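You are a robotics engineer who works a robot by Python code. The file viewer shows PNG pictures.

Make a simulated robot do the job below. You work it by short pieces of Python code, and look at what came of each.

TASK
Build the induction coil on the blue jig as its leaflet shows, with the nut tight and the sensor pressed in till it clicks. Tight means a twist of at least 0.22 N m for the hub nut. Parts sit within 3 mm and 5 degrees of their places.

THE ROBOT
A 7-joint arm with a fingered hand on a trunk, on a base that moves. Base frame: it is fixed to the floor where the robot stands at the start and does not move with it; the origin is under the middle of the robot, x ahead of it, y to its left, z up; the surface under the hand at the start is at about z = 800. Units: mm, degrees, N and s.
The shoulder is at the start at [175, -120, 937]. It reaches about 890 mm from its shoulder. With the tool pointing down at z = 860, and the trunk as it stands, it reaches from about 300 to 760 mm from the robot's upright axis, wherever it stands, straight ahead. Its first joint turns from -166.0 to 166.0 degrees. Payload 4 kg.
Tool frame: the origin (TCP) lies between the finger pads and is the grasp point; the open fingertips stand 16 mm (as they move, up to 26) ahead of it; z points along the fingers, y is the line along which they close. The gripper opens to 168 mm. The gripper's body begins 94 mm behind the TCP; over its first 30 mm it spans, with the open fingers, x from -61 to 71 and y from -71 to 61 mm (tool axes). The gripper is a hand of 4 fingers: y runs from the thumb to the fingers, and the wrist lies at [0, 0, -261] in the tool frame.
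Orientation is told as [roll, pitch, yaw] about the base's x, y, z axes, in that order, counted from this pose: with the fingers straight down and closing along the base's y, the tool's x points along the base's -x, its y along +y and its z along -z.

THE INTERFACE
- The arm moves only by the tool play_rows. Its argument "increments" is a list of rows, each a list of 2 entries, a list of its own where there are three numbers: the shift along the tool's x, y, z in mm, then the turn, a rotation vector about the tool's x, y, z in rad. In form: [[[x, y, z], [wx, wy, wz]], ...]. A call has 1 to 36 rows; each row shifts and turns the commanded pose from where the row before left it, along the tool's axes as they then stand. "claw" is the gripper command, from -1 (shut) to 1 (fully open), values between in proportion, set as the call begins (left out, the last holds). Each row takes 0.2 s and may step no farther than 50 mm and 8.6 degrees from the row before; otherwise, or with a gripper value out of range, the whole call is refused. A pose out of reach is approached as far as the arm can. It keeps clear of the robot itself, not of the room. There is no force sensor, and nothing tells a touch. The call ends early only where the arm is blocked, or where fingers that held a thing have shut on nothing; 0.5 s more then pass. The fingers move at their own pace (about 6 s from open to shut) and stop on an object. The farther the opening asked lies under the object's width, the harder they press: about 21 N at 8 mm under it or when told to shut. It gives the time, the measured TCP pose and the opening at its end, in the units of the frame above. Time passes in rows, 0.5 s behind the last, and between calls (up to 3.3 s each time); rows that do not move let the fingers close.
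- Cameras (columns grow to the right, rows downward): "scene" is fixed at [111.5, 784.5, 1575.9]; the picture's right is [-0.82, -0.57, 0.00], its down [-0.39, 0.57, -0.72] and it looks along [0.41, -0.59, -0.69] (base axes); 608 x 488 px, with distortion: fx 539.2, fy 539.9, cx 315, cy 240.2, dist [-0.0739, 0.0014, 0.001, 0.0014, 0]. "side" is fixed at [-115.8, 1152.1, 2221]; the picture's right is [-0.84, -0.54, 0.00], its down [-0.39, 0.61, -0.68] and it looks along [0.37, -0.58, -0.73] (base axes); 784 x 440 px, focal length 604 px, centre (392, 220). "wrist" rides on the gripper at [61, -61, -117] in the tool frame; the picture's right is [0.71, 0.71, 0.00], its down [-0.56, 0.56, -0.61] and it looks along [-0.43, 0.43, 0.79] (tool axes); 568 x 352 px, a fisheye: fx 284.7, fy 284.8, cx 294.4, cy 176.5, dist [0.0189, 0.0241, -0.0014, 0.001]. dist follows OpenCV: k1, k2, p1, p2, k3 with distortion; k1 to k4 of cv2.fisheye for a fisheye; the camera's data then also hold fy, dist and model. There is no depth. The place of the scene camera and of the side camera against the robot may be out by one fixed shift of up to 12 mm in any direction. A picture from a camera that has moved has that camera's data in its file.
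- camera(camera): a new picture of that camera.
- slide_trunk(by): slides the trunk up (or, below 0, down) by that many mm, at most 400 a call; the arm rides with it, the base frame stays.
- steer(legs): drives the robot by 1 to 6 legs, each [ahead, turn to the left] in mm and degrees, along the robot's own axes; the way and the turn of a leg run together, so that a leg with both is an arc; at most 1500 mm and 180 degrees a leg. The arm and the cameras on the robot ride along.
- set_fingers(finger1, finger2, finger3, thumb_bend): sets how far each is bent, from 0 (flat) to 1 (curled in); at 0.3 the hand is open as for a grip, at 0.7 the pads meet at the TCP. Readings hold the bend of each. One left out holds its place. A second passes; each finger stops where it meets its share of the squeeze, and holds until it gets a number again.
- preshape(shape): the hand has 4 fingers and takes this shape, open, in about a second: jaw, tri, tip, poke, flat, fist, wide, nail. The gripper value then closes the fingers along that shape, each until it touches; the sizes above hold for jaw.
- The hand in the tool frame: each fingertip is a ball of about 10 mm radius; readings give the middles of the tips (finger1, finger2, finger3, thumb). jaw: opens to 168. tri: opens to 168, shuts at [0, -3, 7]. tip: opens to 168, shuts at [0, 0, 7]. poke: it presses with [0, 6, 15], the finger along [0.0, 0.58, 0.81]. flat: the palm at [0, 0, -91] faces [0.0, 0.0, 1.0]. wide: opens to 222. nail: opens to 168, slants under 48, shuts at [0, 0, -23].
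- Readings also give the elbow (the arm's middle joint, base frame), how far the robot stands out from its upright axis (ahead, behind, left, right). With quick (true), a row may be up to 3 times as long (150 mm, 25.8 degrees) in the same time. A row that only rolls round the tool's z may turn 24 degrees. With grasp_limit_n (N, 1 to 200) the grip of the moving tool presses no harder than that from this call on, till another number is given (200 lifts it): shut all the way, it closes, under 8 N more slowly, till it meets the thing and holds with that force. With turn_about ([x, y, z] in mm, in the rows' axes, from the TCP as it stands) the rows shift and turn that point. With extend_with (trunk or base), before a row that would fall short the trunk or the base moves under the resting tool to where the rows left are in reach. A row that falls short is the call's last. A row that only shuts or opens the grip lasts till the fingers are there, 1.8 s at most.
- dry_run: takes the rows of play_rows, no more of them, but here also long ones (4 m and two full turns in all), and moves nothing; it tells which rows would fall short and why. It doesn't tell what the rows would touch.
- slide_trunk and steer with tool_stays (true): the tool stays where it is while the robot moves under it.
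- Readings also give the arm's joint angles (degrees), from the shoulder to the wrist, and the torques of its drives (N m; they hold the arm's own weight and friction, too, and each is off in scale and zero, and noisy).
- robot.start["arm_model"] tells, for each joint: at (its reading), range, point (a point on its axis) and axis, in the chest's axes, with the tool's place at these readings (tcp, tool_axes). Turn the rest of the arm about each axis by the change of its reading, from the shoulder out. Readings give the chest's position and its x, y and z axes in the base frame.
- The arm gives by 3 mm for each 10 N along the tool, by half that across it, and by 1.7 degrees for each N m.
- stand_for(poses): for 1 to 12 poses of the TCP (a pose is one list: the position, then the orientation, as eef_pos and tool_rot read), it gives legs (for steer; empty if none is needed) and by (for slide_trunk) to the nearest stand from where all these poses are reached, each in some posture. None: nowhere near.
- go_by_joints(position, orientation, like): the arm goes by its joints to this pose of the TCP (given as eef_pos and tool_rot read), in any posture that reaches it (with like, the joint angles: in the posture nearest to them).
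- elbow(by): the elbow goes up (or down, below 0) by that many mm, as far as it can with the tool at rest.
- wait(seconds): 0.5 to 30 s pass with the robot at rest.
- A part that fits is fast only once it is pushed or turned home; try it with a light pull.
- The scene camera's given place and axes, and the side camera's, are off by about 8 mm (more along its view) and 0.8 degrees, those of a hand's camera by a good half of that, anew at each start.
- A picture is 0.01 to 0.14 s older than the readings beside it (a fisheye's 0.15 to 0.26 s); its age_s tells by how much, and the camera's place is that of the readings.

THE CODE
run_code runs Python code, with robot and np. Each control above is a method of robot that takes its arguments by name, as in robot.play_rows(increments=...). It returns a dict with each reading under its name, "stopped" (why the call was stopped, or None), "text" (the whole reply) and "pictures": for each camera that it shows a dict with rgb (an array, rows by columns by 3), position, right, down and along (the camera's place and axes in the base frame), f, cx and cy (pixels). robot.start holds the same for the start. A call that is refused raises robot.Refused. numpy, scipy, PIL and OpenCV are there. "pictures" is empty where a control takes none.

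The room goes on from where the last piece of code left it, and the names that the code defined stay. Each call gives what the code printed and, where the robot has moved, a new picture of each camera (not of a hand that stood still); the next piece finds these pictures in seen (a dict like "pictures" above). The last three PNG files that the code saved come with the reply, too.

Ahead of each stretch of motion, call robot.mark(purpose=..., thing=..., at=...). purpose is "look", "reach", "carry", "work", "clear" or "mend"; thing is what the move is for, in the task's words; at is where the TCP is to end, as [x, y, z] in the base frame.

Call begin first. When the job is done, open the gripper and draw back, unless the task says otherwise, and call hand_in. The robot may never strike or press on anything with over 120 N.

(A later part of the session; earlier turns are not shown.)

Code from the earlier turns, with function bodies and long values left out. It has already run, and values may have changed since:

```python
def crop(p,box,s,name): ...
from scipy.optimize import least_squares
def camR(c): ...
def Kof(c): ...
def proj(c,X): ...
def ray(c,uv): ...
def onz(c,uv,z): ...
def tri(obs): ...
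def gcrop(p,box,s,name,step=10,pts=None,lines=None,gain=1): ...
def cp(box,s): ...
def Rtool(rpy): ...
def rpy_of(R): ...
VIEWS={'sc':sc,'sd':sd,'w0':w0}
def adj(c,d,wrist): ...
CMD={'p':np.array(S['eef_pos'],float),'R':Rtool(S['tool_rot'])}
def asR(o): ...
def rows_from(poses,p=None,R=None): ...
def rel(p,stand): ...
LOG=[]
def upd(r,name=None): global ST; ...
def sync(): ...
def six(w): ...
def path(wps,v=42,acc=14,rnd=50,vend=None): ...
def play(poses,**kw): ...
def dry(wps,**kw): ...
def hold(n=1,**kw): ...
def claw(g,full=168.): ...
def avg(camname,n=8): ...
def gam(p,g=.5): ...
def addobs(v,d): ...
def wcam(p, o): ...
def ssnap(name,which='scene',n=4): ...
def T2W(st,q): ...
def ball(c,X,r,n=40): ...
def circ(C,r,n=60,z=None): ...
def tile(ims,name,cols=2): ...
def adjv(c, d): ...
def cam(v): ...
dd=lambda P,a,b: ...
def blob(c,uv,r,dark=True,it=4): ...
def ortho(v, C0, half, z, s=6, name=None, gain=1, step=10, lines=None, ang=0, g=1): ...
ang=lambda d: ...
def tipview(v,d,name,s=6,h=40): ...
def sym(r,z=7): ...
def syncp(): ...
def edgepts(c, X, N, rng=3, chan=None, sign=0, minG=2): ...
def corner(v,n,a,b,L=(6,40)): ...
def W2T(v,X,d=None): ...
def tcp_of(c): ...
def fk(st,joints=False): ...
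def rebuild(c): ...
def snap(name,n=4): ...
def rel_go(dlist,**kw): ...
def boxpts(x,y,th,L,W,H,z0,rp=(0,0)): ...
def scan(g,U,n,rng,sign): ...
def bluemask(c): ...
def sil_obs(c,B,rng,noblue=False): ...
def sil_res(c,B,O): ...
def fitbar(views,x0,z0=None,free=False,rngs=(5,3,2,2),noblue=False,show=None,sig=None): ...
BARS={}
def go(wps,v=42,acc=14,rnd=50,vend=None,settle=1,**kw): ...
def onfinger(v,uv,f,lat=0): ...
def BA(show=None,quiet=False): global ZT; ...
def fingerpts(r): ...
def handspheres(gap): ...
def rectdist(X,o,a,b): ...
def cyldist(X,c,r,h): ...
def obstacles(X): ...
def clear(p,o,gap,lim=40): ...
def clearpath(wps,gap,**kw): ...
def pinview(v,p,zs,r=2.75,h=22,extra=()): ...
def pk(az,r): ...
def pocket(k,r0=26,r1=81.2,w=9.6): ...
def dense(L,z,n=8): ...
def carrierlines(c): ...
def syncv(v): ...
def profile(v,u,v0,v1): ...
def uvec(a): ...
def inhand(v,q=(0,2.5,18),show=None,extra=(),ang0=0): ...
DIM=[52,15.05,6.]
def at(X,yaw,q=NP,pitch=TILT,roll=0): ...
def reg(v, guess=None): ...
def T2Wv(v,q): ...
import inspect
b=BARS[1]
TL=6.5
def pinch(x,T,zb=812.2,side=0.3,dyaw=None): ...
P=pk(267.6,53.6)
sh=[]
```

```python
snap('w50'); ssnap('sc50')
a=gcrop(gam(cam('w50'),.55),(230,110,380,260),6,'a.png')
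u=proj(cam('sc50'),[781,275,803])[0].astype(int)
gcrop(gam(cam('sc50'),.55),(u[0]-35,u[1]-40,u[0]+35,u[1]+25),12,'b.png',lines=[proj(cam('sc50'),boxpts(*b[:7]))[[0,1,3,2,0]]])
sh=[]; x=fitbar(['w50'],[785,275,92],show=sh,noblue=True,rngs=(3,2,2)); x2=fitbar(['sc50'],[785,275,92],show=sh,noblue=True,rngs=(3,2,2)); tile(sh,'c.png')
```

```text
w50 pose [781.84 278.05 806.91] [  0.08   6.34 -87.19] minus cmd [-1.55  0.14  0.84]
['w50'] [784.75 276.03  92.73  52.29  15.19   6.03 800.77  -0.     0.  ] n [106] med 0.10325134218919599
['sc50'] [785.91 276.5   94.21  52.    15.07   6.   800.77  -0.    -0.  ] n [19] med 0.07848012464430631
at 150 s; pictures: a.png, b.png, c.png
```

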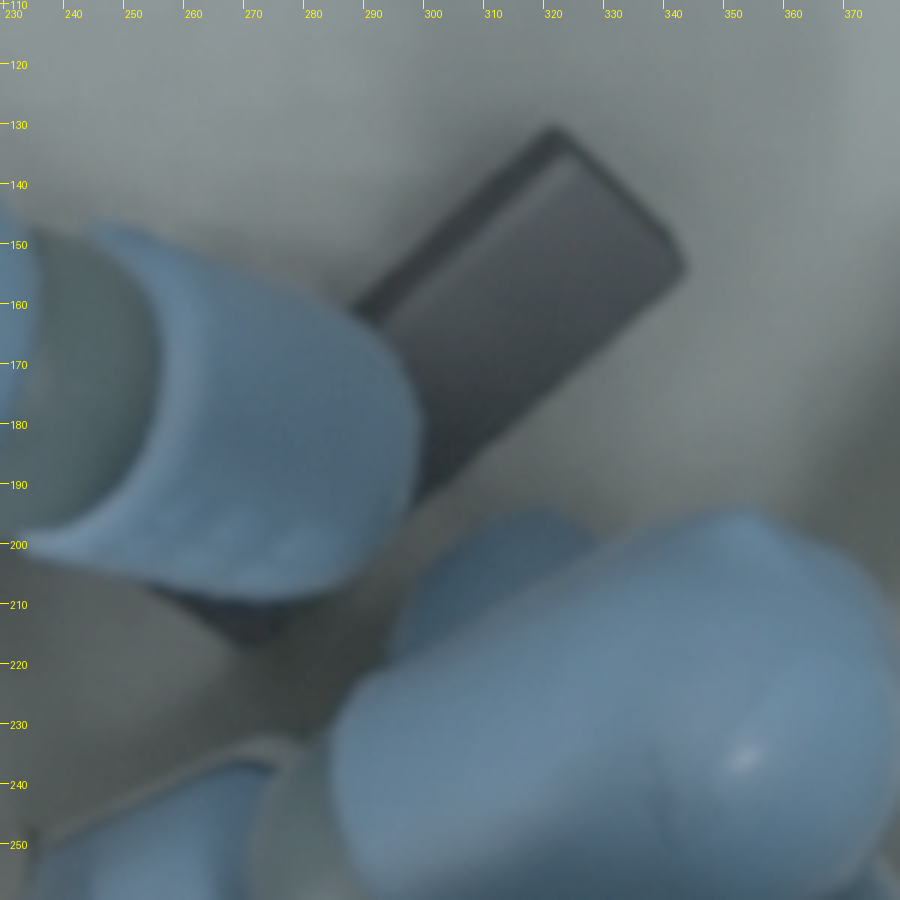

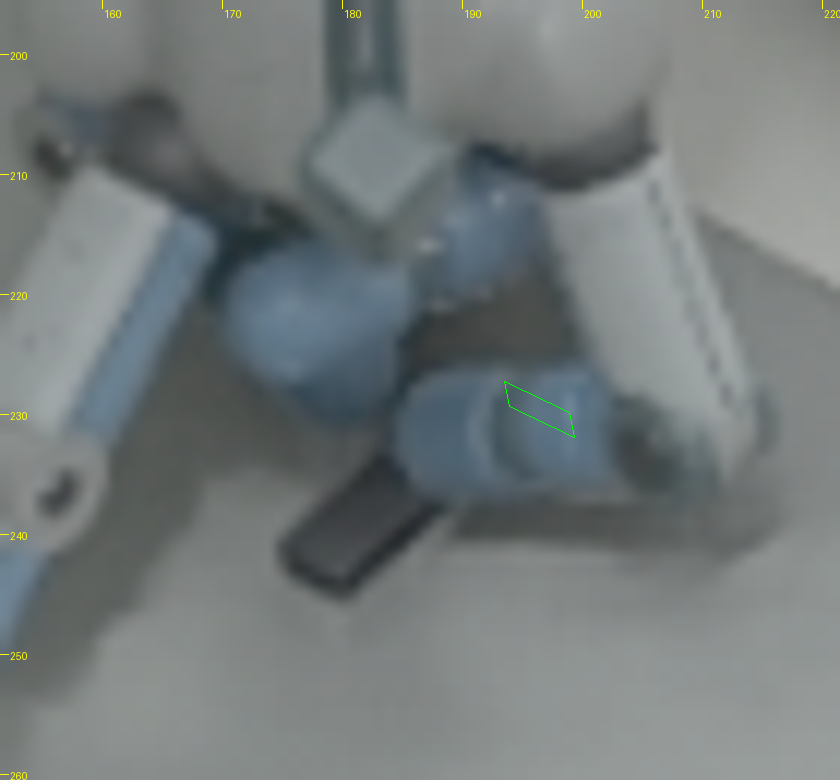

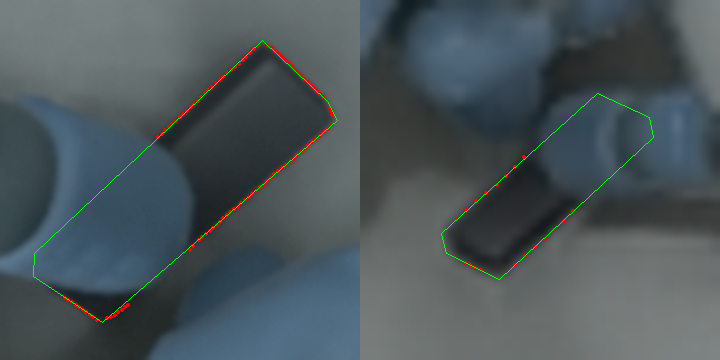

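```python
BARS[1]=x.copy(); b=BARS[1]
for L in LOG:
    if L['time_s']<72: print(L['time_s'],L.get('shape'),L['eef_pos'],L['tool_rot'],L['finger_gap'],[(t[i%2],t[2]) for i,t in enumerate(L['fingertips'])],L['joint torques'][2:4])
print([k for k in robot.start.keys()])
```

```text
1.6 jaw [632.1, -243.7, 1056.6] [-0.1, 0.0, -3.9] 167.9 [(92.8, 7.8), (93.0, 6.5), (-92.3, 6.9), (-93.0, 7.0)] [-10.4, -6.37]
5.4 jaw [536.3, 163.0, 944.6] [-0.1, 0.1, -10.0] 167.9 [(92.8, 7.8), (93.0, 6.5), (-92.3, 6.9), (-93.0, 7.0)] [-4.42, -6.69]
8.3 jaw [726.4, 468.8, 900.6] [0.0, 0.0, -52.1] 58.5 [(39.3, 7.2), (38.8, 6.9), (-40.2, 7.5), (-38.5, 7.2)] [-25.82, -7.12]
9.8 jaw [723.6, 472.0, 830.9] [0.0, 0.0, -51.8] 35.4 [(27.0, 5.9), (27.3, 6.7), (-26.6, 6.8), (-26.7, 7.1)] [-26.64, -6.6]
11.1 jaw [724.2, 470.2, 832.4] [0.0, 0.0, -51.8] 19.5 [(18.9, 6.6), (18.7, 5.5), (-18.7, 6.0), (-18.9, 6.5)] [-24.95, -6.81]
14.8 jaw [543.4, 206.4, 860.0] [0.0, -0.1, 3.7] 20.0 [(18.0, 6.1), (18.0, 5.6), (-18.7, 5.2), (-17.5, 5.5)] [-9.91, -6.23]
16.7 jaw [544.8, 206.6, 858.7] [0.1, 0.0, 11.7] 19.9 [(18.0, 6.1), (18.0, 5.6), (-18.7, 5.2), (-17.5, 5.5)] [-10.03, -6.04]
18.4 jaw [545.7, 205.2, 845.7] [0.1, 0.0, 11.7] 19.9 [(18.0, 6.1), (18.0, 5.6), (-18.7, 5.2), (-17.5, 5.5)] [-7.75, -4.29]
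19.1 jaw [546.2, 204.7, 845.2] [0.1, 0.0, 11.7] 27.9 [(22.8, 5.3), (21.9, 5.8), (-21.9, 5.7), (-22.1, 6.0)] [-8.98, -5.13]
20.6 jaw [545.9, 205.7, 910.5] [0.1, -0.1, 11.7] 49.6 [(35.4, 5.9), (34.8, 7.0), (-34.0, 7.0), (-34.8, 7.5)] [-7.72, -6.81]
21.5 nail [546.0, 205.9, 910.1] [0.1, 0.0, 11.7] 166.7 [(115.2, -5.9), (91.9, 6.8), (-116.0, -6.3), (-91.6, 6.9)] [-8.63, -6.32]
26.5 nail [665.7, 329.9, 904.8] [0.0, 0.1, -70.1] 26.7 [(124.2, -12.4), (23.6, -23.2), (-124.6, -11.7), (-23.6, -24.6)] [-18.08, -6.36]
27.4 jaw [665.6, 329.9, 904.8] [0.0, 0.1, -70.1] 164.9 [(95.1, 6.8), (88.8, 8.0), (-94.1, 6.0), (-90.9, 7.8)] [-17.58, -6.7]
32.4 jaw [722.8, 257.1, 852.6] [-0.1, 0.0, -32.2] 33.7 [(27.3, 6.3), (26.7, 7.1), (-26.9, 6.8), (-26.5, 7.1)] [-19.07, -6.04]
34.1 jaw [724.4, 254.5, 818.7] [0.2, 0.1, -30.0] 33.7 [(26.2, 7.0), (26.7, 7.1), (-26.9, 6.8), (-26.5, 7.1)] [-15.94, -4.7]
35.4 jaw [724.6, 254.5, 818.3] [0.2, 0.0, -30.0] 22.7 [(20.5, 5.9), (20.0, 5.7), (-20.7, 6.8), (-20.5, 6.1)] [-16.59, -4.74]
36.6 jaw [723.6, 254.9, 829.5] [0.1, 0.1, -30.0] 21.3 [(16.9, 5.9), (16.6, 5.1), (-16.5, 5.4), (-16.6, 4.7)] [-19.95, -6.4]
38.1 jaw [723.6, 254.9, 829.7] [0.1, 0.1, -30.0] 21.3 [(16.9, 5.9), (16.6, 5.1), (-16.5, 5.4), (-16.6, 4.7)] [-19.52, -6.25]
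40.4 jaw [572.5, 262.7, 855.4] [0.2, -0.3, -44.8] 1.2 [(11.9, 7.4), (11.5, 7.7), (-11.4, 6.5), (-11.3, 6.6)] [-11.35, -6.01]
41.0 jaw [572.8, 263.0, 855.2] [-0.1, -0.1, -44.7] 0.1 [(11.1, 7.9), (9.9, 7.5), (-10.9, 7.8), (-9.5, 8.1)] [-11.36, -5.77]
43.9 jaw [678.2, 262.7, 826.5] [0.0, -0.3, -23.9] 0.1 [(10.5, 6.7), (9.3, 6.8), (-10.7, 7.5), (-10.1, 6.8)] [-12.19, -2.83]
46.9 jaw [701.2, 346.6, 823.1] [0.0, -0.2, -23.9] 0.1 [(11.1, 7.1), (9.9, 8.0), (-11.9, 7.5), (-10.1, 6.8)] [-21.52, -5.89]
48.2 jaw [702.1, 347.3, 817.6] [0.0, -0.2, -23.9] 1.1 [(11.0, 6.6), (9.9, 6.9), (-10.4, 7.0), (-10.1, 6.8)] [-20.38, -5.59]
51.1 jaw [681.8, 259.0, 825.4] [0.4, -0.1, -46.8] 0.3 [(11.0, 6.6), (9.9, 6.9), (-10.4, 7.0), (-8.9, 6.2)] [-11.69, -3.18]
53.8 jaw [681.5, 257.9, 841.6] [0.0, -0.1, -68.3] 0.2 [(11.9, 8.8), (9.8, 7.8), (-11.4, 7.1), (-9.6, 7.2)] [-16.36, -6.0]
55.0 fingers [681.5, 257.9, 841.6] [0.0, -0.1, -68.3] 5.1 [(7.7, 5.3), (18.0, 7.8), (-8.4, 5.2), (-18.2, 6.7)] [-16.65, -5.76]
55.5 fingers [681.5, 257.9, 841.6] [0.0, -0.1, -68.3] 5.1 [(7.7, 5.3), (17.9, 6.3), (-8.4, 5.2), (-18.2, 6.7)] [-16.58, -5.85]
56.7 fingers [681.5, 257.9, 841.6] [0.0, -0.1, -68.3] 13.1 [(20.8, 10.0), (17.9, 6.3), (2.6, -0.1), (-18.2, 6.7)] [-16.21, -6.12]
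58.0 fingers [681.5, 257.9, 841.6] [0.0, -0.1, -68.3] 28.5 [(38.5, 14.3), (17.9, 6.3), (14.6, -10.4), (-18.2, 6.7)] [-16.31, -5.65]
58.5 fingers [681.5, 257.9, 841.6] [0.0, -0.1, -68.3] 34.8 [(46.2, 14.7), (17.9, 6.3), (17.3, -12.3), (-18.2, 6.7)] [-16.48, -5.78]
59.2 fingers [681.5, 257.9, 841.6] [0.0, -0.1, -68.3] 47.7 [(58.5, 14.9), (17.9, 6.3), (18.8, -15.9), (-18.2, 6.7)] [-16.65, -6.09]
60.5 fingers [681.5, 257.9, 841.6] [0.0, -0.1, -68.3] 69.3 [(83.5, 11.1), (12.6, 6.6), (22.1, -24.6), (-10.4, 6.6)] [-16.43, -5.83]
61.5 fingers [681.5, 257.9, 841.6] [0.0, -0.1, -68.3] 88.0 [(102.0, 2.5), (12.6, 6.6), (23.0, -29.5), (-10.4, 6.6)] [-16.47, -5.76]
63.4 fingers [678.9, 258.1, 822.5] [0.1, -0.2, -68.3] 104.7 [(117.8, -7.8), (11.7, 5.5), (24.6, -43.5), (-10.4, 6.6)] [-15.5, -5.04]
64.9 fingers [698.0, 266.5, 821.2] [-0.1, -0.1, -68.3] 104.6 [(117.8, -7.8), (14.8, 8.7), (23.5, -51.7), (-10.2, 6.1)] [-16.7, -5.92]
65.6 fingers [696.4, 266.8, 826.2] [0.0, -0.1, -68.3] 104.9 [(117.8, -7.8), (11.6, 6.2), (24.0, -52.3), (-12.9, 8.1)] [-17.52, -6.17]
66.9 fingers [696.5, 266.8, 826.3] [0.0, -0.1, -68.3] 105.4 [(117.8, -7.8), (17.0, 6.6), (24.0, -52.3), (-19.2, 6.8)] [-17.88, -5.84]
68.6 fingers [694.0, 278.0, 817.5] [0.0, -0.1, -67.5] 105.7 [(117.8, -7.8), (21.8, 7.1), (24.0, -52.3), (-22.0, 6.6)] [-17.22, -5.39]
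69.5 fingers [693.9, 278.0, 817.4] [0.0, -0.1, -67.5] 105.4 [(117.8, -7.8), (20.0, 6.9), (24.0, -52.3), (-19.5, 7.1)] [-17.44, -5.59]
71.0 fingers [693.8, 278.0, 817.3] [0.0, -0.1, -67.5] 105.4 [(117.8, -7.8), (20.5, 6.7), (24.0, -52.3), (-19.5, 7.1)] [-17.52, -5.63]
71.4 fingers [693.8, 278.0, 817.4] [0.0, -0.1, -67.5] 105.4 [(117.8, -7.8), (20.5, 6.7), (24.0, -52.3), (-19.5, 7.1)] [-18.25, -5.62]
['stopped', 'text', 'time_s', 'eef_pos', 'tool_rot', 'finger_gap', 'shape', 'bend', 'fingertips', 'joint angles', 'joint torques', 'elbow', 'trunk travel left (down, up)', 'robot x, y, heading', 'stands out', 'chest position', 'chest axes', 'pictures', 'arm_model']
at 150 s; pictures: none, as the robot has not moved
```

```python
yw=b[2]-180
robot.mark(purpose='mend',thing='ferrite bar',at=[780.,352.,843.])
go([[782,285,825,0,TL,yw],[780,352,843,0,TL,yw]],v=20,acc=7,rnd=20,settle=0,grasp_limit_n=200)
hold(1,claw=claw(22),grasp_limit_n=200)
upd(robot.set_fingers(finger3=1.0,finger1=0.0))
upd(robot.wait(seconds=2.5))
```

```text
t 151.3 stopped None pos [780.0, 351.4, 843.8] rot [0.1, 6.4, -87.1] gap 112.4 | cmd [780. 352. 843.] [  0.     6.5  -87.27]
  tips [[127.9, 0.7, -14.7], [-0.5, 14.0, -20.8], [23.9, -0.1, -52.9], [0.6, -11.0, -18.2]] bend [0.0, 0.75, 1.0, 0.58]
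  q [-22.3, -16.2, 40.8, 74.3, -11.0, 61.0, 41.7] tau [1.2, 0.32, -23.43, -6.73, -0.26, -0.21, 0.02] chest [183.5, -5.5, 1016.9] [184.5, -6.2, -3.7]
t 152.0 stopped None pos [779.8, 351.0, 843.8] rot [0.1, 6.4, -87.1] gap 21.8 | cmd [780. 352. 843.] [  0.     6.5  -87.27]
  tips [[123.5, 0.0, -13.1], [0.5, 19.7, -23.1], [-107.8, 0.7, 0.2], [0.5, -21.5, -23.2]] bend [0.05, 0.72, 0.19, 0.49]
  q [-22.2, -16.3, 40.7, 74.4, -11.0, 60.9, 41.7] tau [1.24, 0.37, -23.53, -6.64, -0.1, -0.1, -0.01] chest [183.4, -5.5, 1016.9] [184.5, -6.2, -3.7]
t 153.3 stopped None pos [779.8, 351.1, 843.8] rot [0.1, 6.5, -87.2] gap 108.8 | cmd [780. 352. 843.] [  0.     6.5  -87.27]
  tips [[122.4, -0.3, -12.3], [0.5, 19.7, -23.1], [-77.1, 0.1, 12.6], [0.5, -21.5, -23.2]] bend [0.07, 0.72, 0.37, 0.49]
  q [-22.2, -16.3, 40.7, 74.4, -11.0, 60.9, 41.7] tau [1.07, 0.26, -23.29, -6.5, -0.2, -0.19, 0.03] chest [183.4, -5.5, 1016.9] [184.5, -6.2, -3.7]
t 155.8 stopped None pos [779.8, 351.1, 843.8] rot [0.1, 6.3, -87.2] gap 112.1 | cmd [780. 352. 843.] [  0.     6.5  -87.27]
  tips [[124.5, -0.3, -13.9], [0.5, 19.7, -23.1], [13.0, 0.3, -9.4], [0.5, -21.5, -23.2]] bend [0.04, 0.72, 0.81, 0.49]
  q [-22.2, -16.3, 40.7, 74.4, -11.0, 60.9, 41.7] tau [1.37, 0.24, -23.29, -6.73, -0.19, -0.23, 0.01] chest [183.4, -5.5, 1016.9] [184.5, -6.2, -3.7]
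at 156 s; pictures: scene, wrist, side
```

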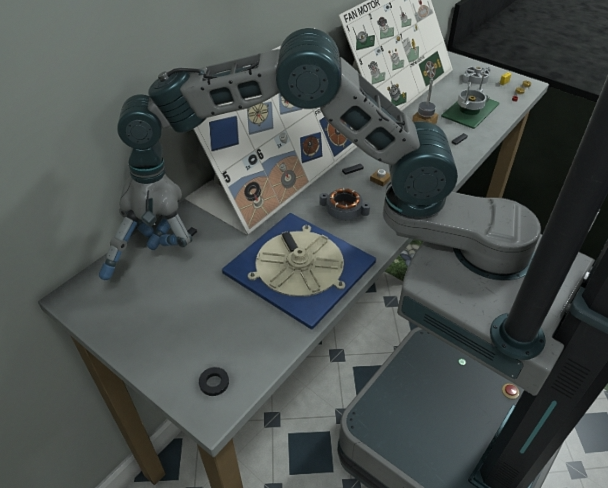

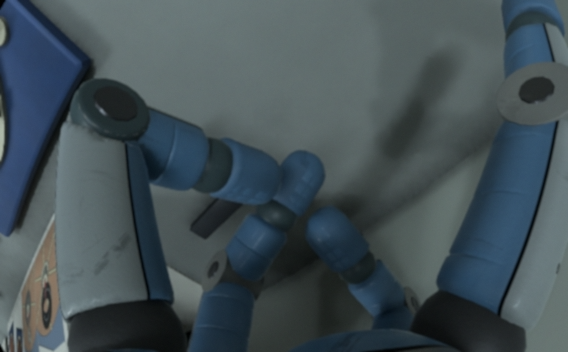

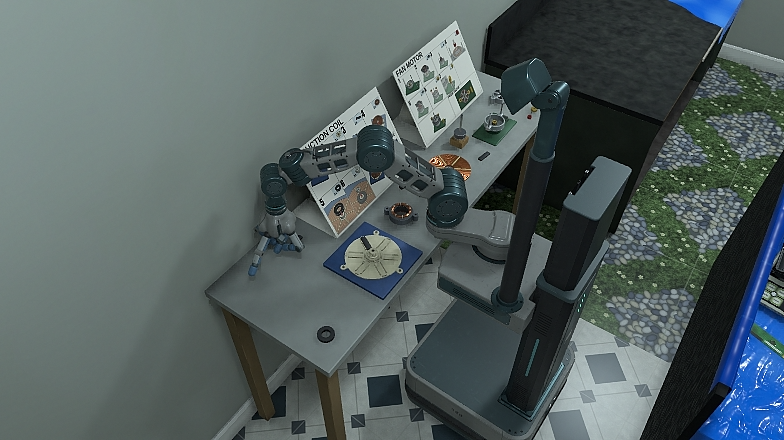

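```python
OFF=np.array([-1.5,0,0.8]); yv=Rtool([0,0,yw])[:,1]
w=at(np.r_[b[:2],821]-OFF-yv*1.2,yw,pitch=TL)
robot.mark(purpose='mend',thing='ferrite bar',at=[float(v) for v in w[:3]])
go([at(np.r_[b[:2],842]-OFF+[0,4,0]-yv*1.2,yw,pitch=TL),w],v=15,acc=6,vend=3,rnd=20,settle=1)
snap('w51'); st=VIEWS['w51']['st']; T=T2W(st,st['fingertips']); print(T,(T[1]+T[3])/2)
sh=[]; x=fitbar(['w51'],b,show=sh,noblue=True); tile(sh,'a.png')
```

```text
t 158.5 stopped None pos [783.4, 277.7, 797.8] rot [0.1, 6.5, -87.2] gap 112.1 | cmd [784.93 278.6  797.15] [  0.     6.5  -87.27]
  tips [[124.5, -0.3, -13.9], [0.5, 19.7, -23.1], [23.3, -1.1, -44.4], [0.5, -21.5, -23.2]] bend [0.04, 0.72, 0.97, 0.49]
  q [-15.3, -17.8, 38.4, 88.4, -8.8, 49.9, 33.3] tau [1.24, 0.37, -22.23, -6.19, -0.23, -0.17, 0.01] chest [183.4, -5.5, 1016.9] [184.5, -6.2, -3.7]
w51 pose [783.33 278.06 797.64] [  0.17   6.37 -87.18] minus cmd [-1.6  -0.54  0.49]
[[776.98 400.09 825.27]
 [803.03 276.96 820.72]
 [781.2  296.21 844.35]
 [761.88 274.94 820.69]] [782.46 275.95 820.7 ]
['w51'] [784.35 276.31  93.38  51.78  15.17   6.01 800.77  -0.    -0.  ] n [95] med 0.11470917974032094
at 158 s; pictures: scene, wrist, side, a.png
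```

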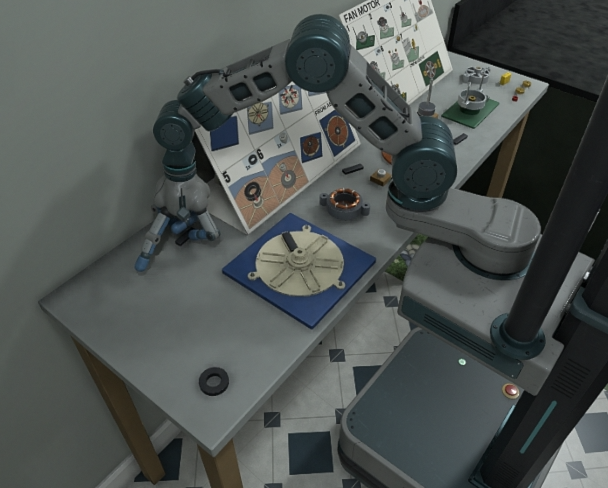

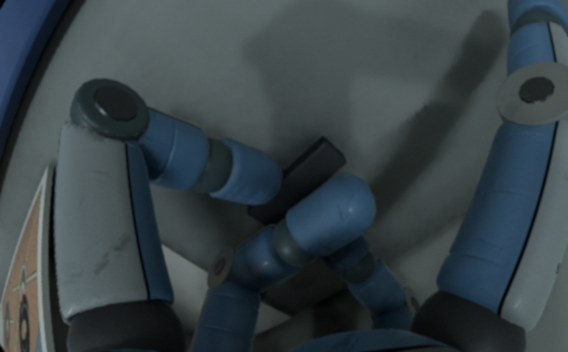

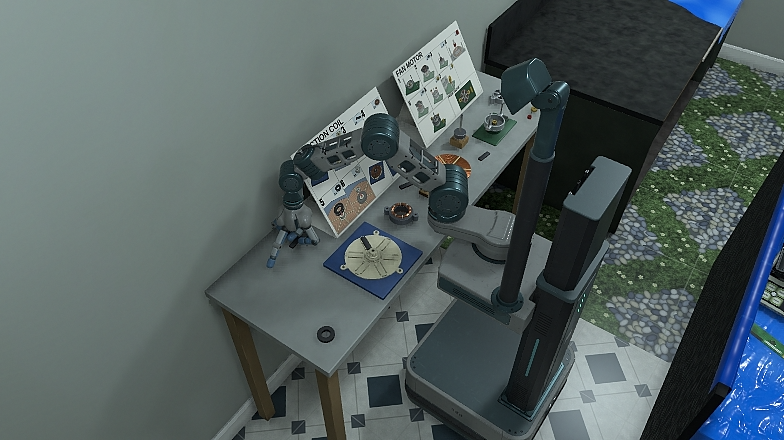

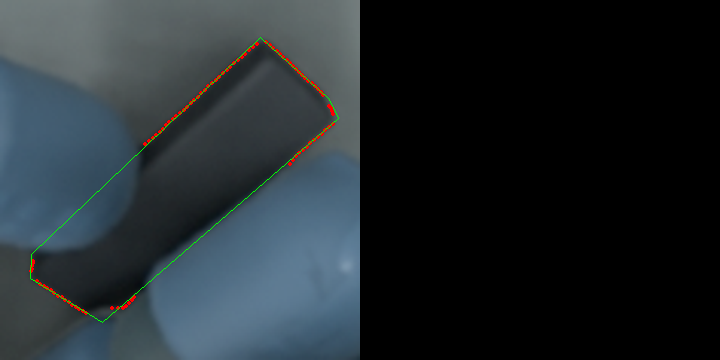

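```python
pinch(x,T,zb=813.0,side=-1.9,dyaw=0.3)
snap('w52')
gcrop(gam(cam('w52'),.6),(200,110,400,290),4,'a.png'); print(VIEWS['w52']['st']['fingertips'])
```

```text
shift [-0.01  0.28 -7.7 ]
dyaw 0.3
t 159.6 stopped None pos [783.3, 279.0, 789.6] rot [0.1, 6.2, -87.2] gap 112.1 | cmd [784.9  278.88 789.45] [  0.     6.5  -86.97]
  tips [[124.5, -0.3, -13.9], [0.5, 19.7, -23.1], [24.2, -0.1, -52.2], [0.5, -21.5, -23.2]] bend [0.04, 0.72, 1.0, 0.49]
  q [-15.4, -17.9, 39.3, 88.6, -8.6, 48.8, 33.2] tau [1.12, 0.31, -22.66, -5.85, -0.22, -0.22, -0.01] chest [183.4, -5.5, 1016.9] [184.5, -6.2, -3.7]
t 160.9 stopped None pos [782.1, 277.8, 792.3] rot [0.1, 6.4, -87.1] gap 110.7 | cmd [784.9  278.88 789.45] [  0.     6.5  -86.97]
  tips [[124.5, -0.3, -13.9], [-0.3, 16.7, -20.1], [22.7, -0.8, -51.2], [0.8, -12.2, -17.8]] bend [0.04, 0.74, 1.0, 0.58]
  q [-15.3, -17.9, 39.1, 88.6, -8.6, 49.0, 33.2] tau [1.72, 0.91, -19.4, -5.36, 0.22, -0.74, 0.0] chest [182.8, -5.7, 1017.0] [184.5, -6.2, -3.7]
t 161.4 stopped None pos [781.5, 278.5, 792.9] rot [0.2, 6.2, -87.1] gap 110.6 | cmd [784.9  278.88 789.45] [  0.     6.5  -86.97]
  tips [[124.5, -0.3, -13.9], [0.2, 17.3, -19.1], [22.7, -0.8, -51.2], [0.6, -11.5, -16.6]] bend [0.04, 0.73, 1.0, 0.59]
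  q [-15.3, -17.9, 38.9, 88.7, -8.6, 49.1, 33.2] tau [1.72, 1.11, -18.06, -5.11, 0.32, -1.04, -0.04] chest [182.6, -5.8, 1016.9] [184.5, -6.2, -3.7]
w52 pose [781.93 278.33 793.17] [  0.22   6.28 -87.14] minus cmd [-2.98 -0.55  3.72]
[[124.5, -0.3, -13.9], [0.2, 17.3, -19.1], [22.7, -0.8, -51.2], [0.6, -11.5, -16.6]]
at 161 s; pictures: scene, wrist, side, a.png
```

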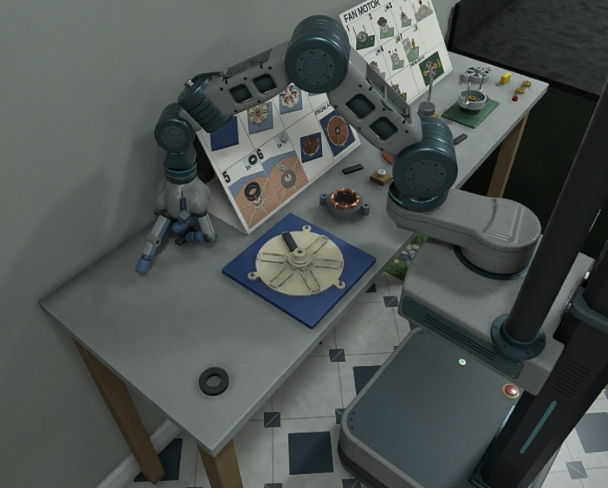

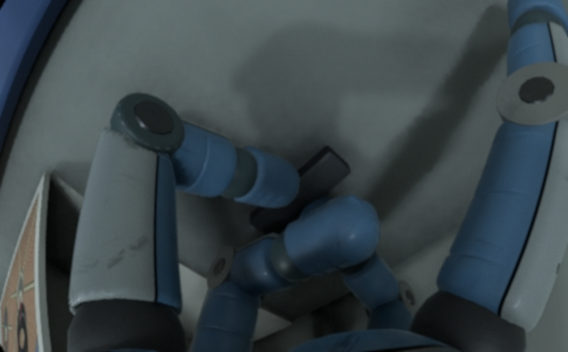

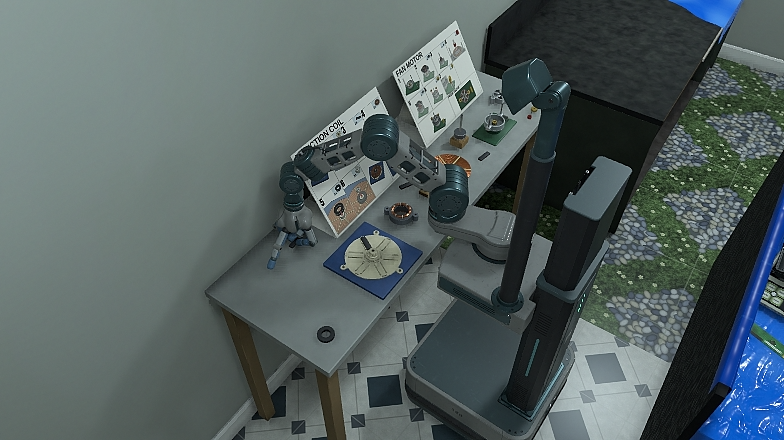

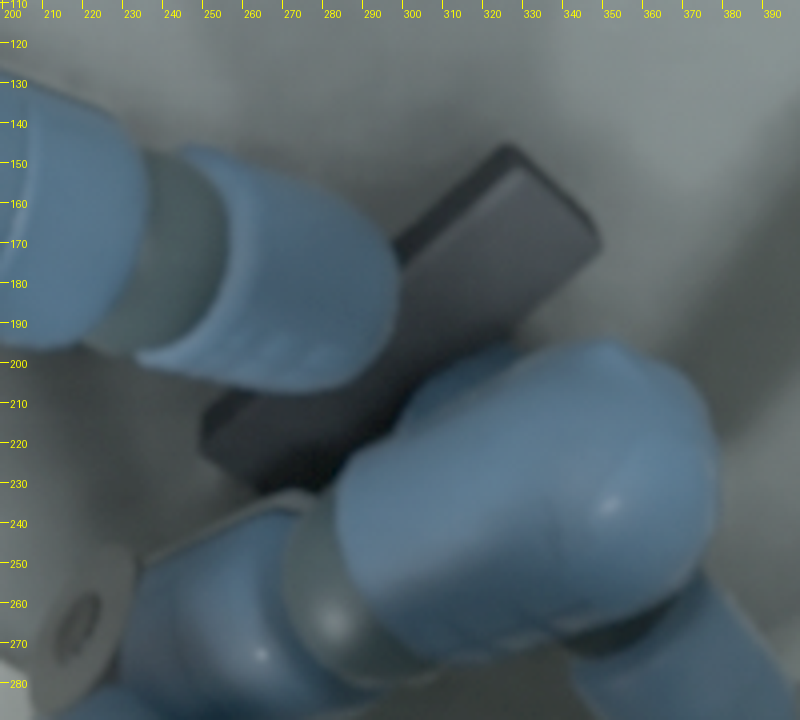

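```python
for k,v in VIEWS.items():
    if k[0]=='w' and 'st' in v and 105<v['st']['time_s']<122: print(k,v['st']['time_s'],v['st']['eef_pos'])
ks=[k for k,v in VIEWS.items() if k[0]=='w' and 'st' in v and 112<v['st']['time_s']<119]
ims=[gcrop(gam(cam(k),.5),(220,130,370,260),4,None) for k in ks[:3]+['w52']]
tile(ims,'a.png'); print(ks)
```

```text
w36 109.5 [705.32 348.5  796.93]
w37 112.6 [703.05 349.16 793.03]
w38 113.6 [704.09 348.78 803.33]
w39 118.5 [583.26 176.63 823.08]
w40 119.4 [584.61 176.73 818.16]
w41 121.1 [584.85 176.9  816.14]
['w37', 'w38', 'w39']
at 161 s; pictures: a.png
```

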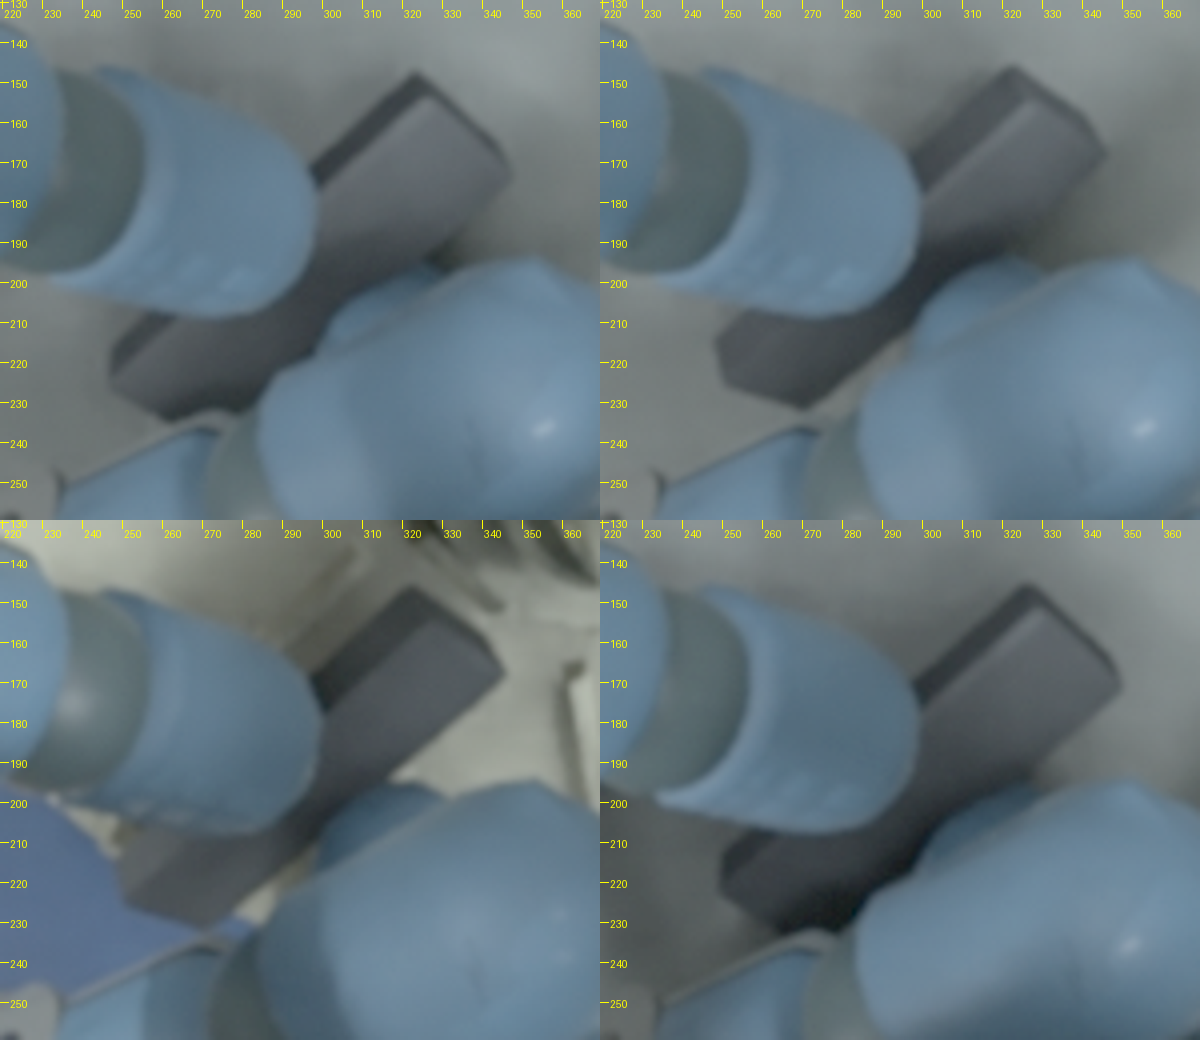

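```python
def slowlift(steps=(1,1,.7,.5,.5,.5,.5,.5,.5,.5,.6,.7,1,1.5,2,2,1,0),**kw):
    p=CMD['p'].copy(); R=CMD['R'].copy()
    return play([(p+[0,0,z],R) for z in np.cumsum(steps)],**kw)
robot.mark(purpose='carry',thing='ferrite bar',at=[float(P[0]),float(P[1]),815.])
slowlift()
snap('w53'); ims=[gcrop(gam(cam(k),.5),(220,130,370,260),4,None) for k in ['w38','w53']]
tile(ims,'a.png')
```

```text
t 165.4 stopped None pos [783.3, 278.7, 805.0] rot [0.1, 6.3, -87.2] gap 110.6 | cmd [784.9  278.88 804.45] [  0.     6.5  -86.97]
  tips [[124.5, -0.3, -13.9], [0.0, 15.5, -17.1], [22.7, -0.8, -51.2], [-0.1, -11.2, -15.3]] bend [0.04, 0.73, 1.0, 0.59]
  q [-15.5, -17.7, 37.7, 88.2, -9.0, 50.9, 33.6] tau [1.12, 0.62, -22.39, -6.39, -0.3, -0.12, 0.01] chest [183.4, -5.5, 1016.9] [184.5, -6.2, -3.7]
w53 pose [783.22 278.77 804.14] [  0.11   6.3  -87.18] minus cmd [-1.68 -0.11 -0.31]
at 165 s; pictures: scene, wrist, side, a.png
```

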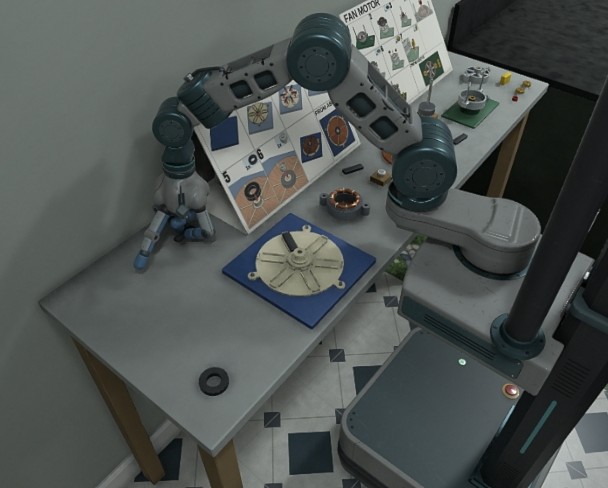

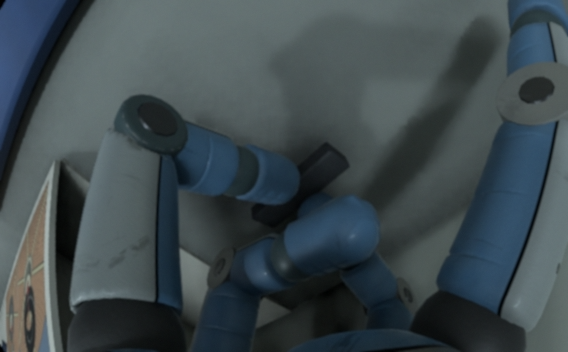

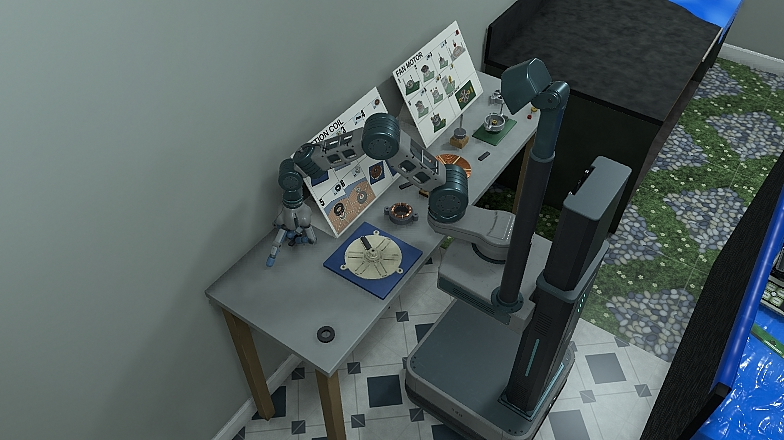

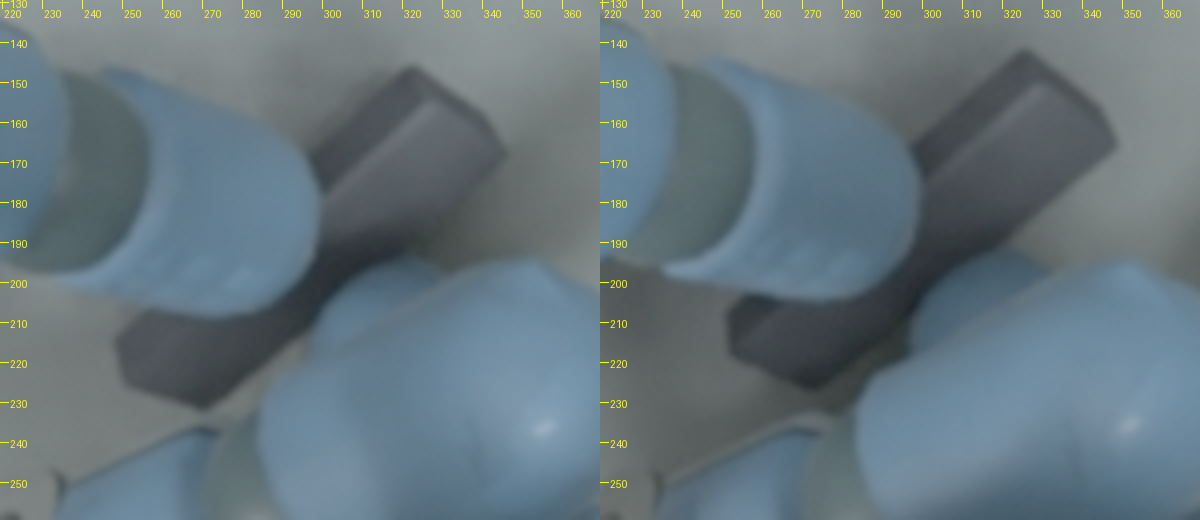

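```python
ssnap('sc53')
def inhand2(v,q=(-2,2.5,-4),show=None,extra=(),r0=-12):
    st=VIEWS[v]['st']; X=T2W(st,q)[0]; cs=[cam(k) for k in (v,*extra)]
    x=np.r_[X[0],X[1],st['tool_rot'][2],DIM,X[2],r0,0]; pri=x.copy(); sg=np.array([100,100,100,.02,.05,.02,5,30,3])
    for rng in (5,3,2,2):
        bp=lambda x:boxpts(*x[:7],rp=x[7:9])
        Os=[sil_obs(c,bp(x),rng,True) for c in cs]
        s=least_squares(lambda x:np.concatenate([sil_res(c,bp(x),O)/.4 for c,O in zip(cs,Os) if len(O)]+[(x-pri)/sg*.25]*16),x,loss='cauchy'); x=s.x
    if show is not None:
        for c,O in zip(cs,Os):
            U=proj(c,bp(x)); m=U.mean(0).astype(int); r=int(np.abs(U-m).max())+8
            E=[U[[i,j]] for i in range(8) for j in range(i) if bin(i^j).count('1')==1]
            show.append(gcrop(gam(c,.5),(m[0]-r,m[1]-r,m[0]+r,m[1]+r),500/(2*r),None,step=0,lines=E,pts=O[:,3:5] if len(O) else None))
    qc=W2T(v,bp(x).mean(0)); print(x,'centre in tool',qc,'dyaw',x[2]-st['tool_rot'][2],[len(O) for O in Os],np.median(np.abs(s.fun[:-144]))*.4); return x,qc
sh=[]; xb,qc=inhand2('w53',show=sh); xb2,qc2=inhand2('w53',show=sh,extra=('sc53',)); tile(sh,'a.png',3)
```

```text
[786.79 276.6  -86.52  52.    15.05   6.   807.16 -10.1    2.53] centre in tool [-1.67  3.47 -6.24] dyaw 0.6623615439333292 [112] 0.1041233834926722
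[786.65 276.66 -86.35  52.    15.04   6.   807.41 -10.34   2.82] centre in tool [-1.57  3.33 -6.48] dyaw 0.8357736963710636 [112, 10] 0.10303930194328254
at 165 s; pictures: a.png
```

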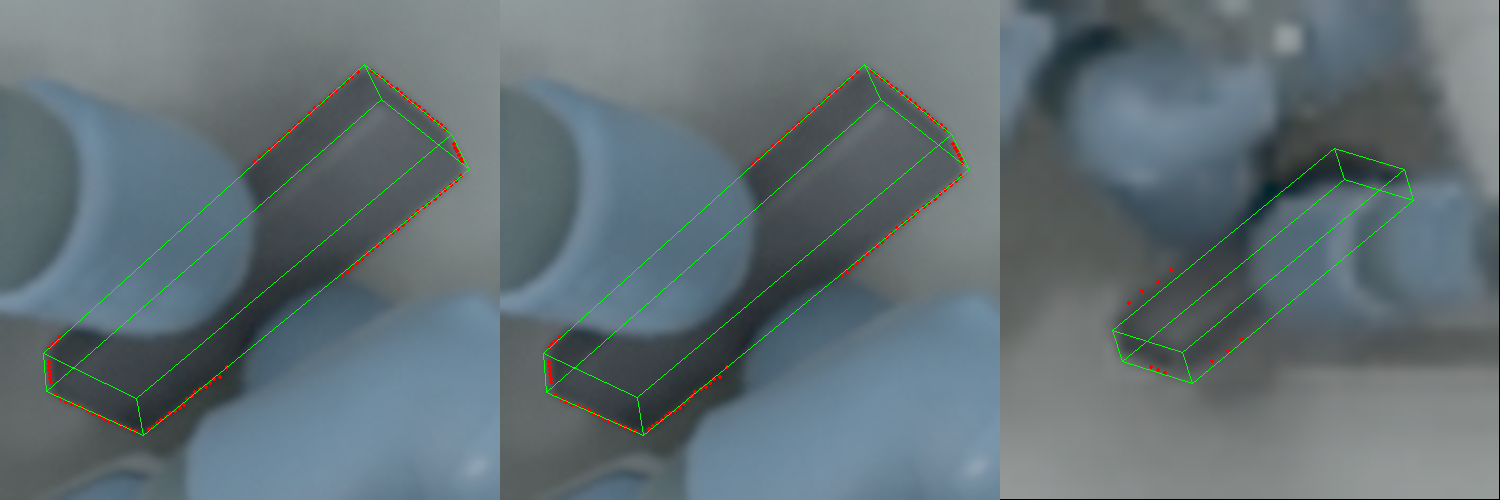

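```python
yp=-92.4-0.7; TP=4.0
OFF=np.array([-1.2,-0.4,0.2])
go([at([780,277,832],-87,qc,TL),at([690,272,838],-88,qc,5.5),at([600,165,842],-92,qc,TP),at(np.r_[P,840]-OFF+[6,1,0],yp,qc,TP),at(np.r_[P,831]-OFF,yp,qc,TP)],v=18,acc=3,rnd=[15,40,40,8])
snap('w54'); reg('w54'); X=T2Wv('w54',qc); print(X,P)
ortho('w54',P,45,822,s=9,name='a.png',lines=carrierlines(cam('w54')) if False else None)
gcrop(gam(cam('w54'),.6),(200,100,400,280),5,'b.png')
```

```text
t 170.7 stopped None pos [537.8, 155.5, 825.1] rot [-0.2, 4.0, -92.9] gap 110.6 | cmd [540.23 155.04 824.69] [  0.    4.  -93.1]
  tips [[124.5, -0.3, -13.9], [0.0, 15.5, -17.1], [22.7, -0.8, -51.2], [-0.1, -11.2, -15.3]] bend [0.03, 0.73, 1.0, 0.59]
  q [6.3, -62.2, -5.8, 145.9, -3.0, 36.8, 56.9] tau [1.47, 0.72, -7.98, -5.1, -0.29, -0.27, -0.05] chest [183.4, -5.6, 1017.1] [184.5, -6.2, -3.7]
w54 pose [537.91 156.24 825.2 ] [ -0.19   3.95 -92.97] minus cmd [-2.32  1.2   0.52]
reg w54 [-0.39 -1.46  0.  ]
[[540.9  152.51 831.31]] [542.38 152.36]
at 171 s; pictures: scene, wrist, side, a.png, b.png
```

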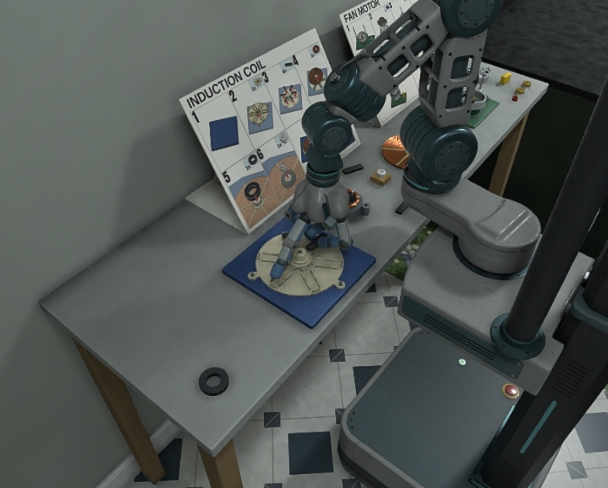

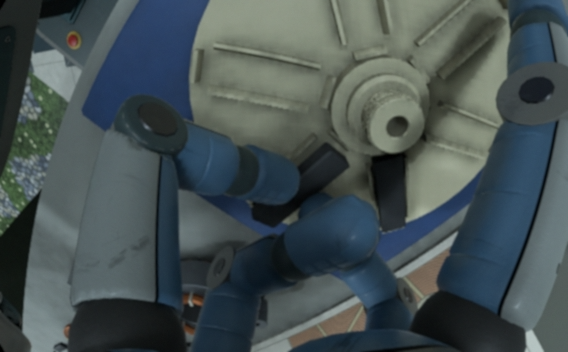

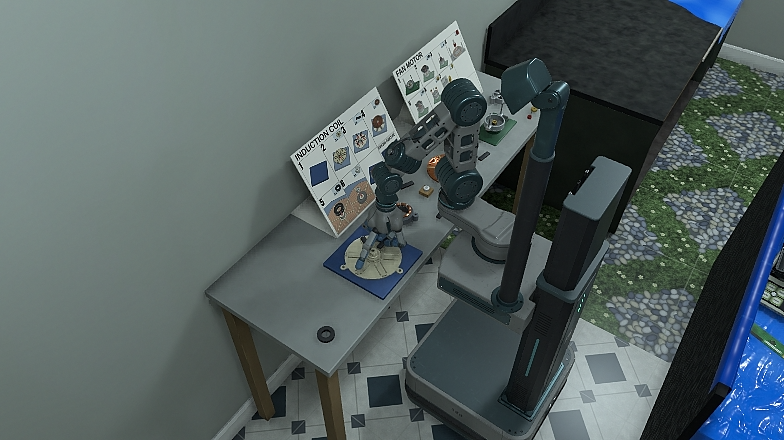

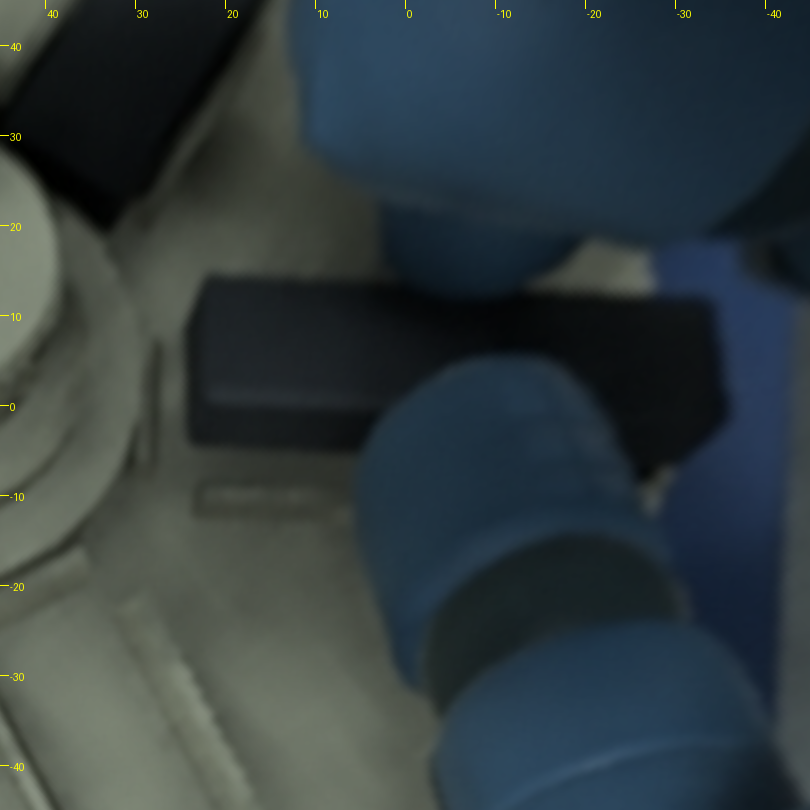

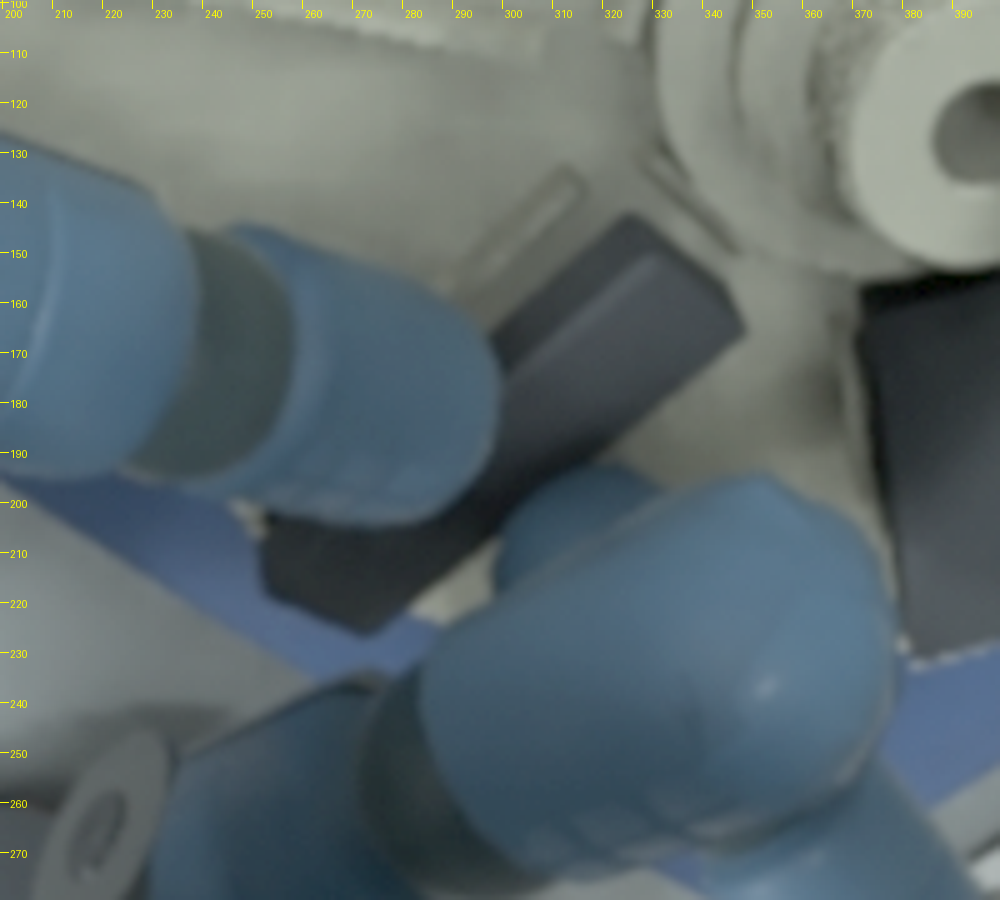

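```python
rel_go([[0.9,-0.1,-3,0],[0.9,-0.1,-7.2,0]],v=2.5,acc=1.5,rnd=2)
snap('w55'); reg('w55'); X=T2Wv('w55',qc); print(X,P)
gcrop(gam(cam('w55'),.6),(200,100,400,280),5,'b.png')
```

```text
t 172.1 stopped None pos [539.4, 155.9, 817.2] rot [0.1, 4.2, -92.9] gap 110.6 | cmd [541.13 154.94 817.49] [  0.    4.  -93.1]
  tips [[124.5, -0.3, -13.9], [0.0, 15.5, -17.1], [22.7, -0.8, -51.2], [-0.7, -10.1, -16.1]] bend [0.03, 0.73, 1.0, 0.59]
  q [13.6, -71.9, -0.7, 142.2, -2.5, 34.8, 58.8] tau [1.43, 0.79, -9.31, -4.59, -0.09, -0.32, 0.01] chest [182.4, -5.7, 1017.8] [184.5, -6.2, -3.7]
w55 pose [539.39 155.89 817.52] [  0.24   4.2  -92.91] minus cmd [-1.74  0.95  0.03]
reg w55 [-1.6  -1.13  0.  ]
[[541.12 152.47 823.64]] [542.38 152.36]
at 172 s; pictures: scene, wrist, side, b.png
```

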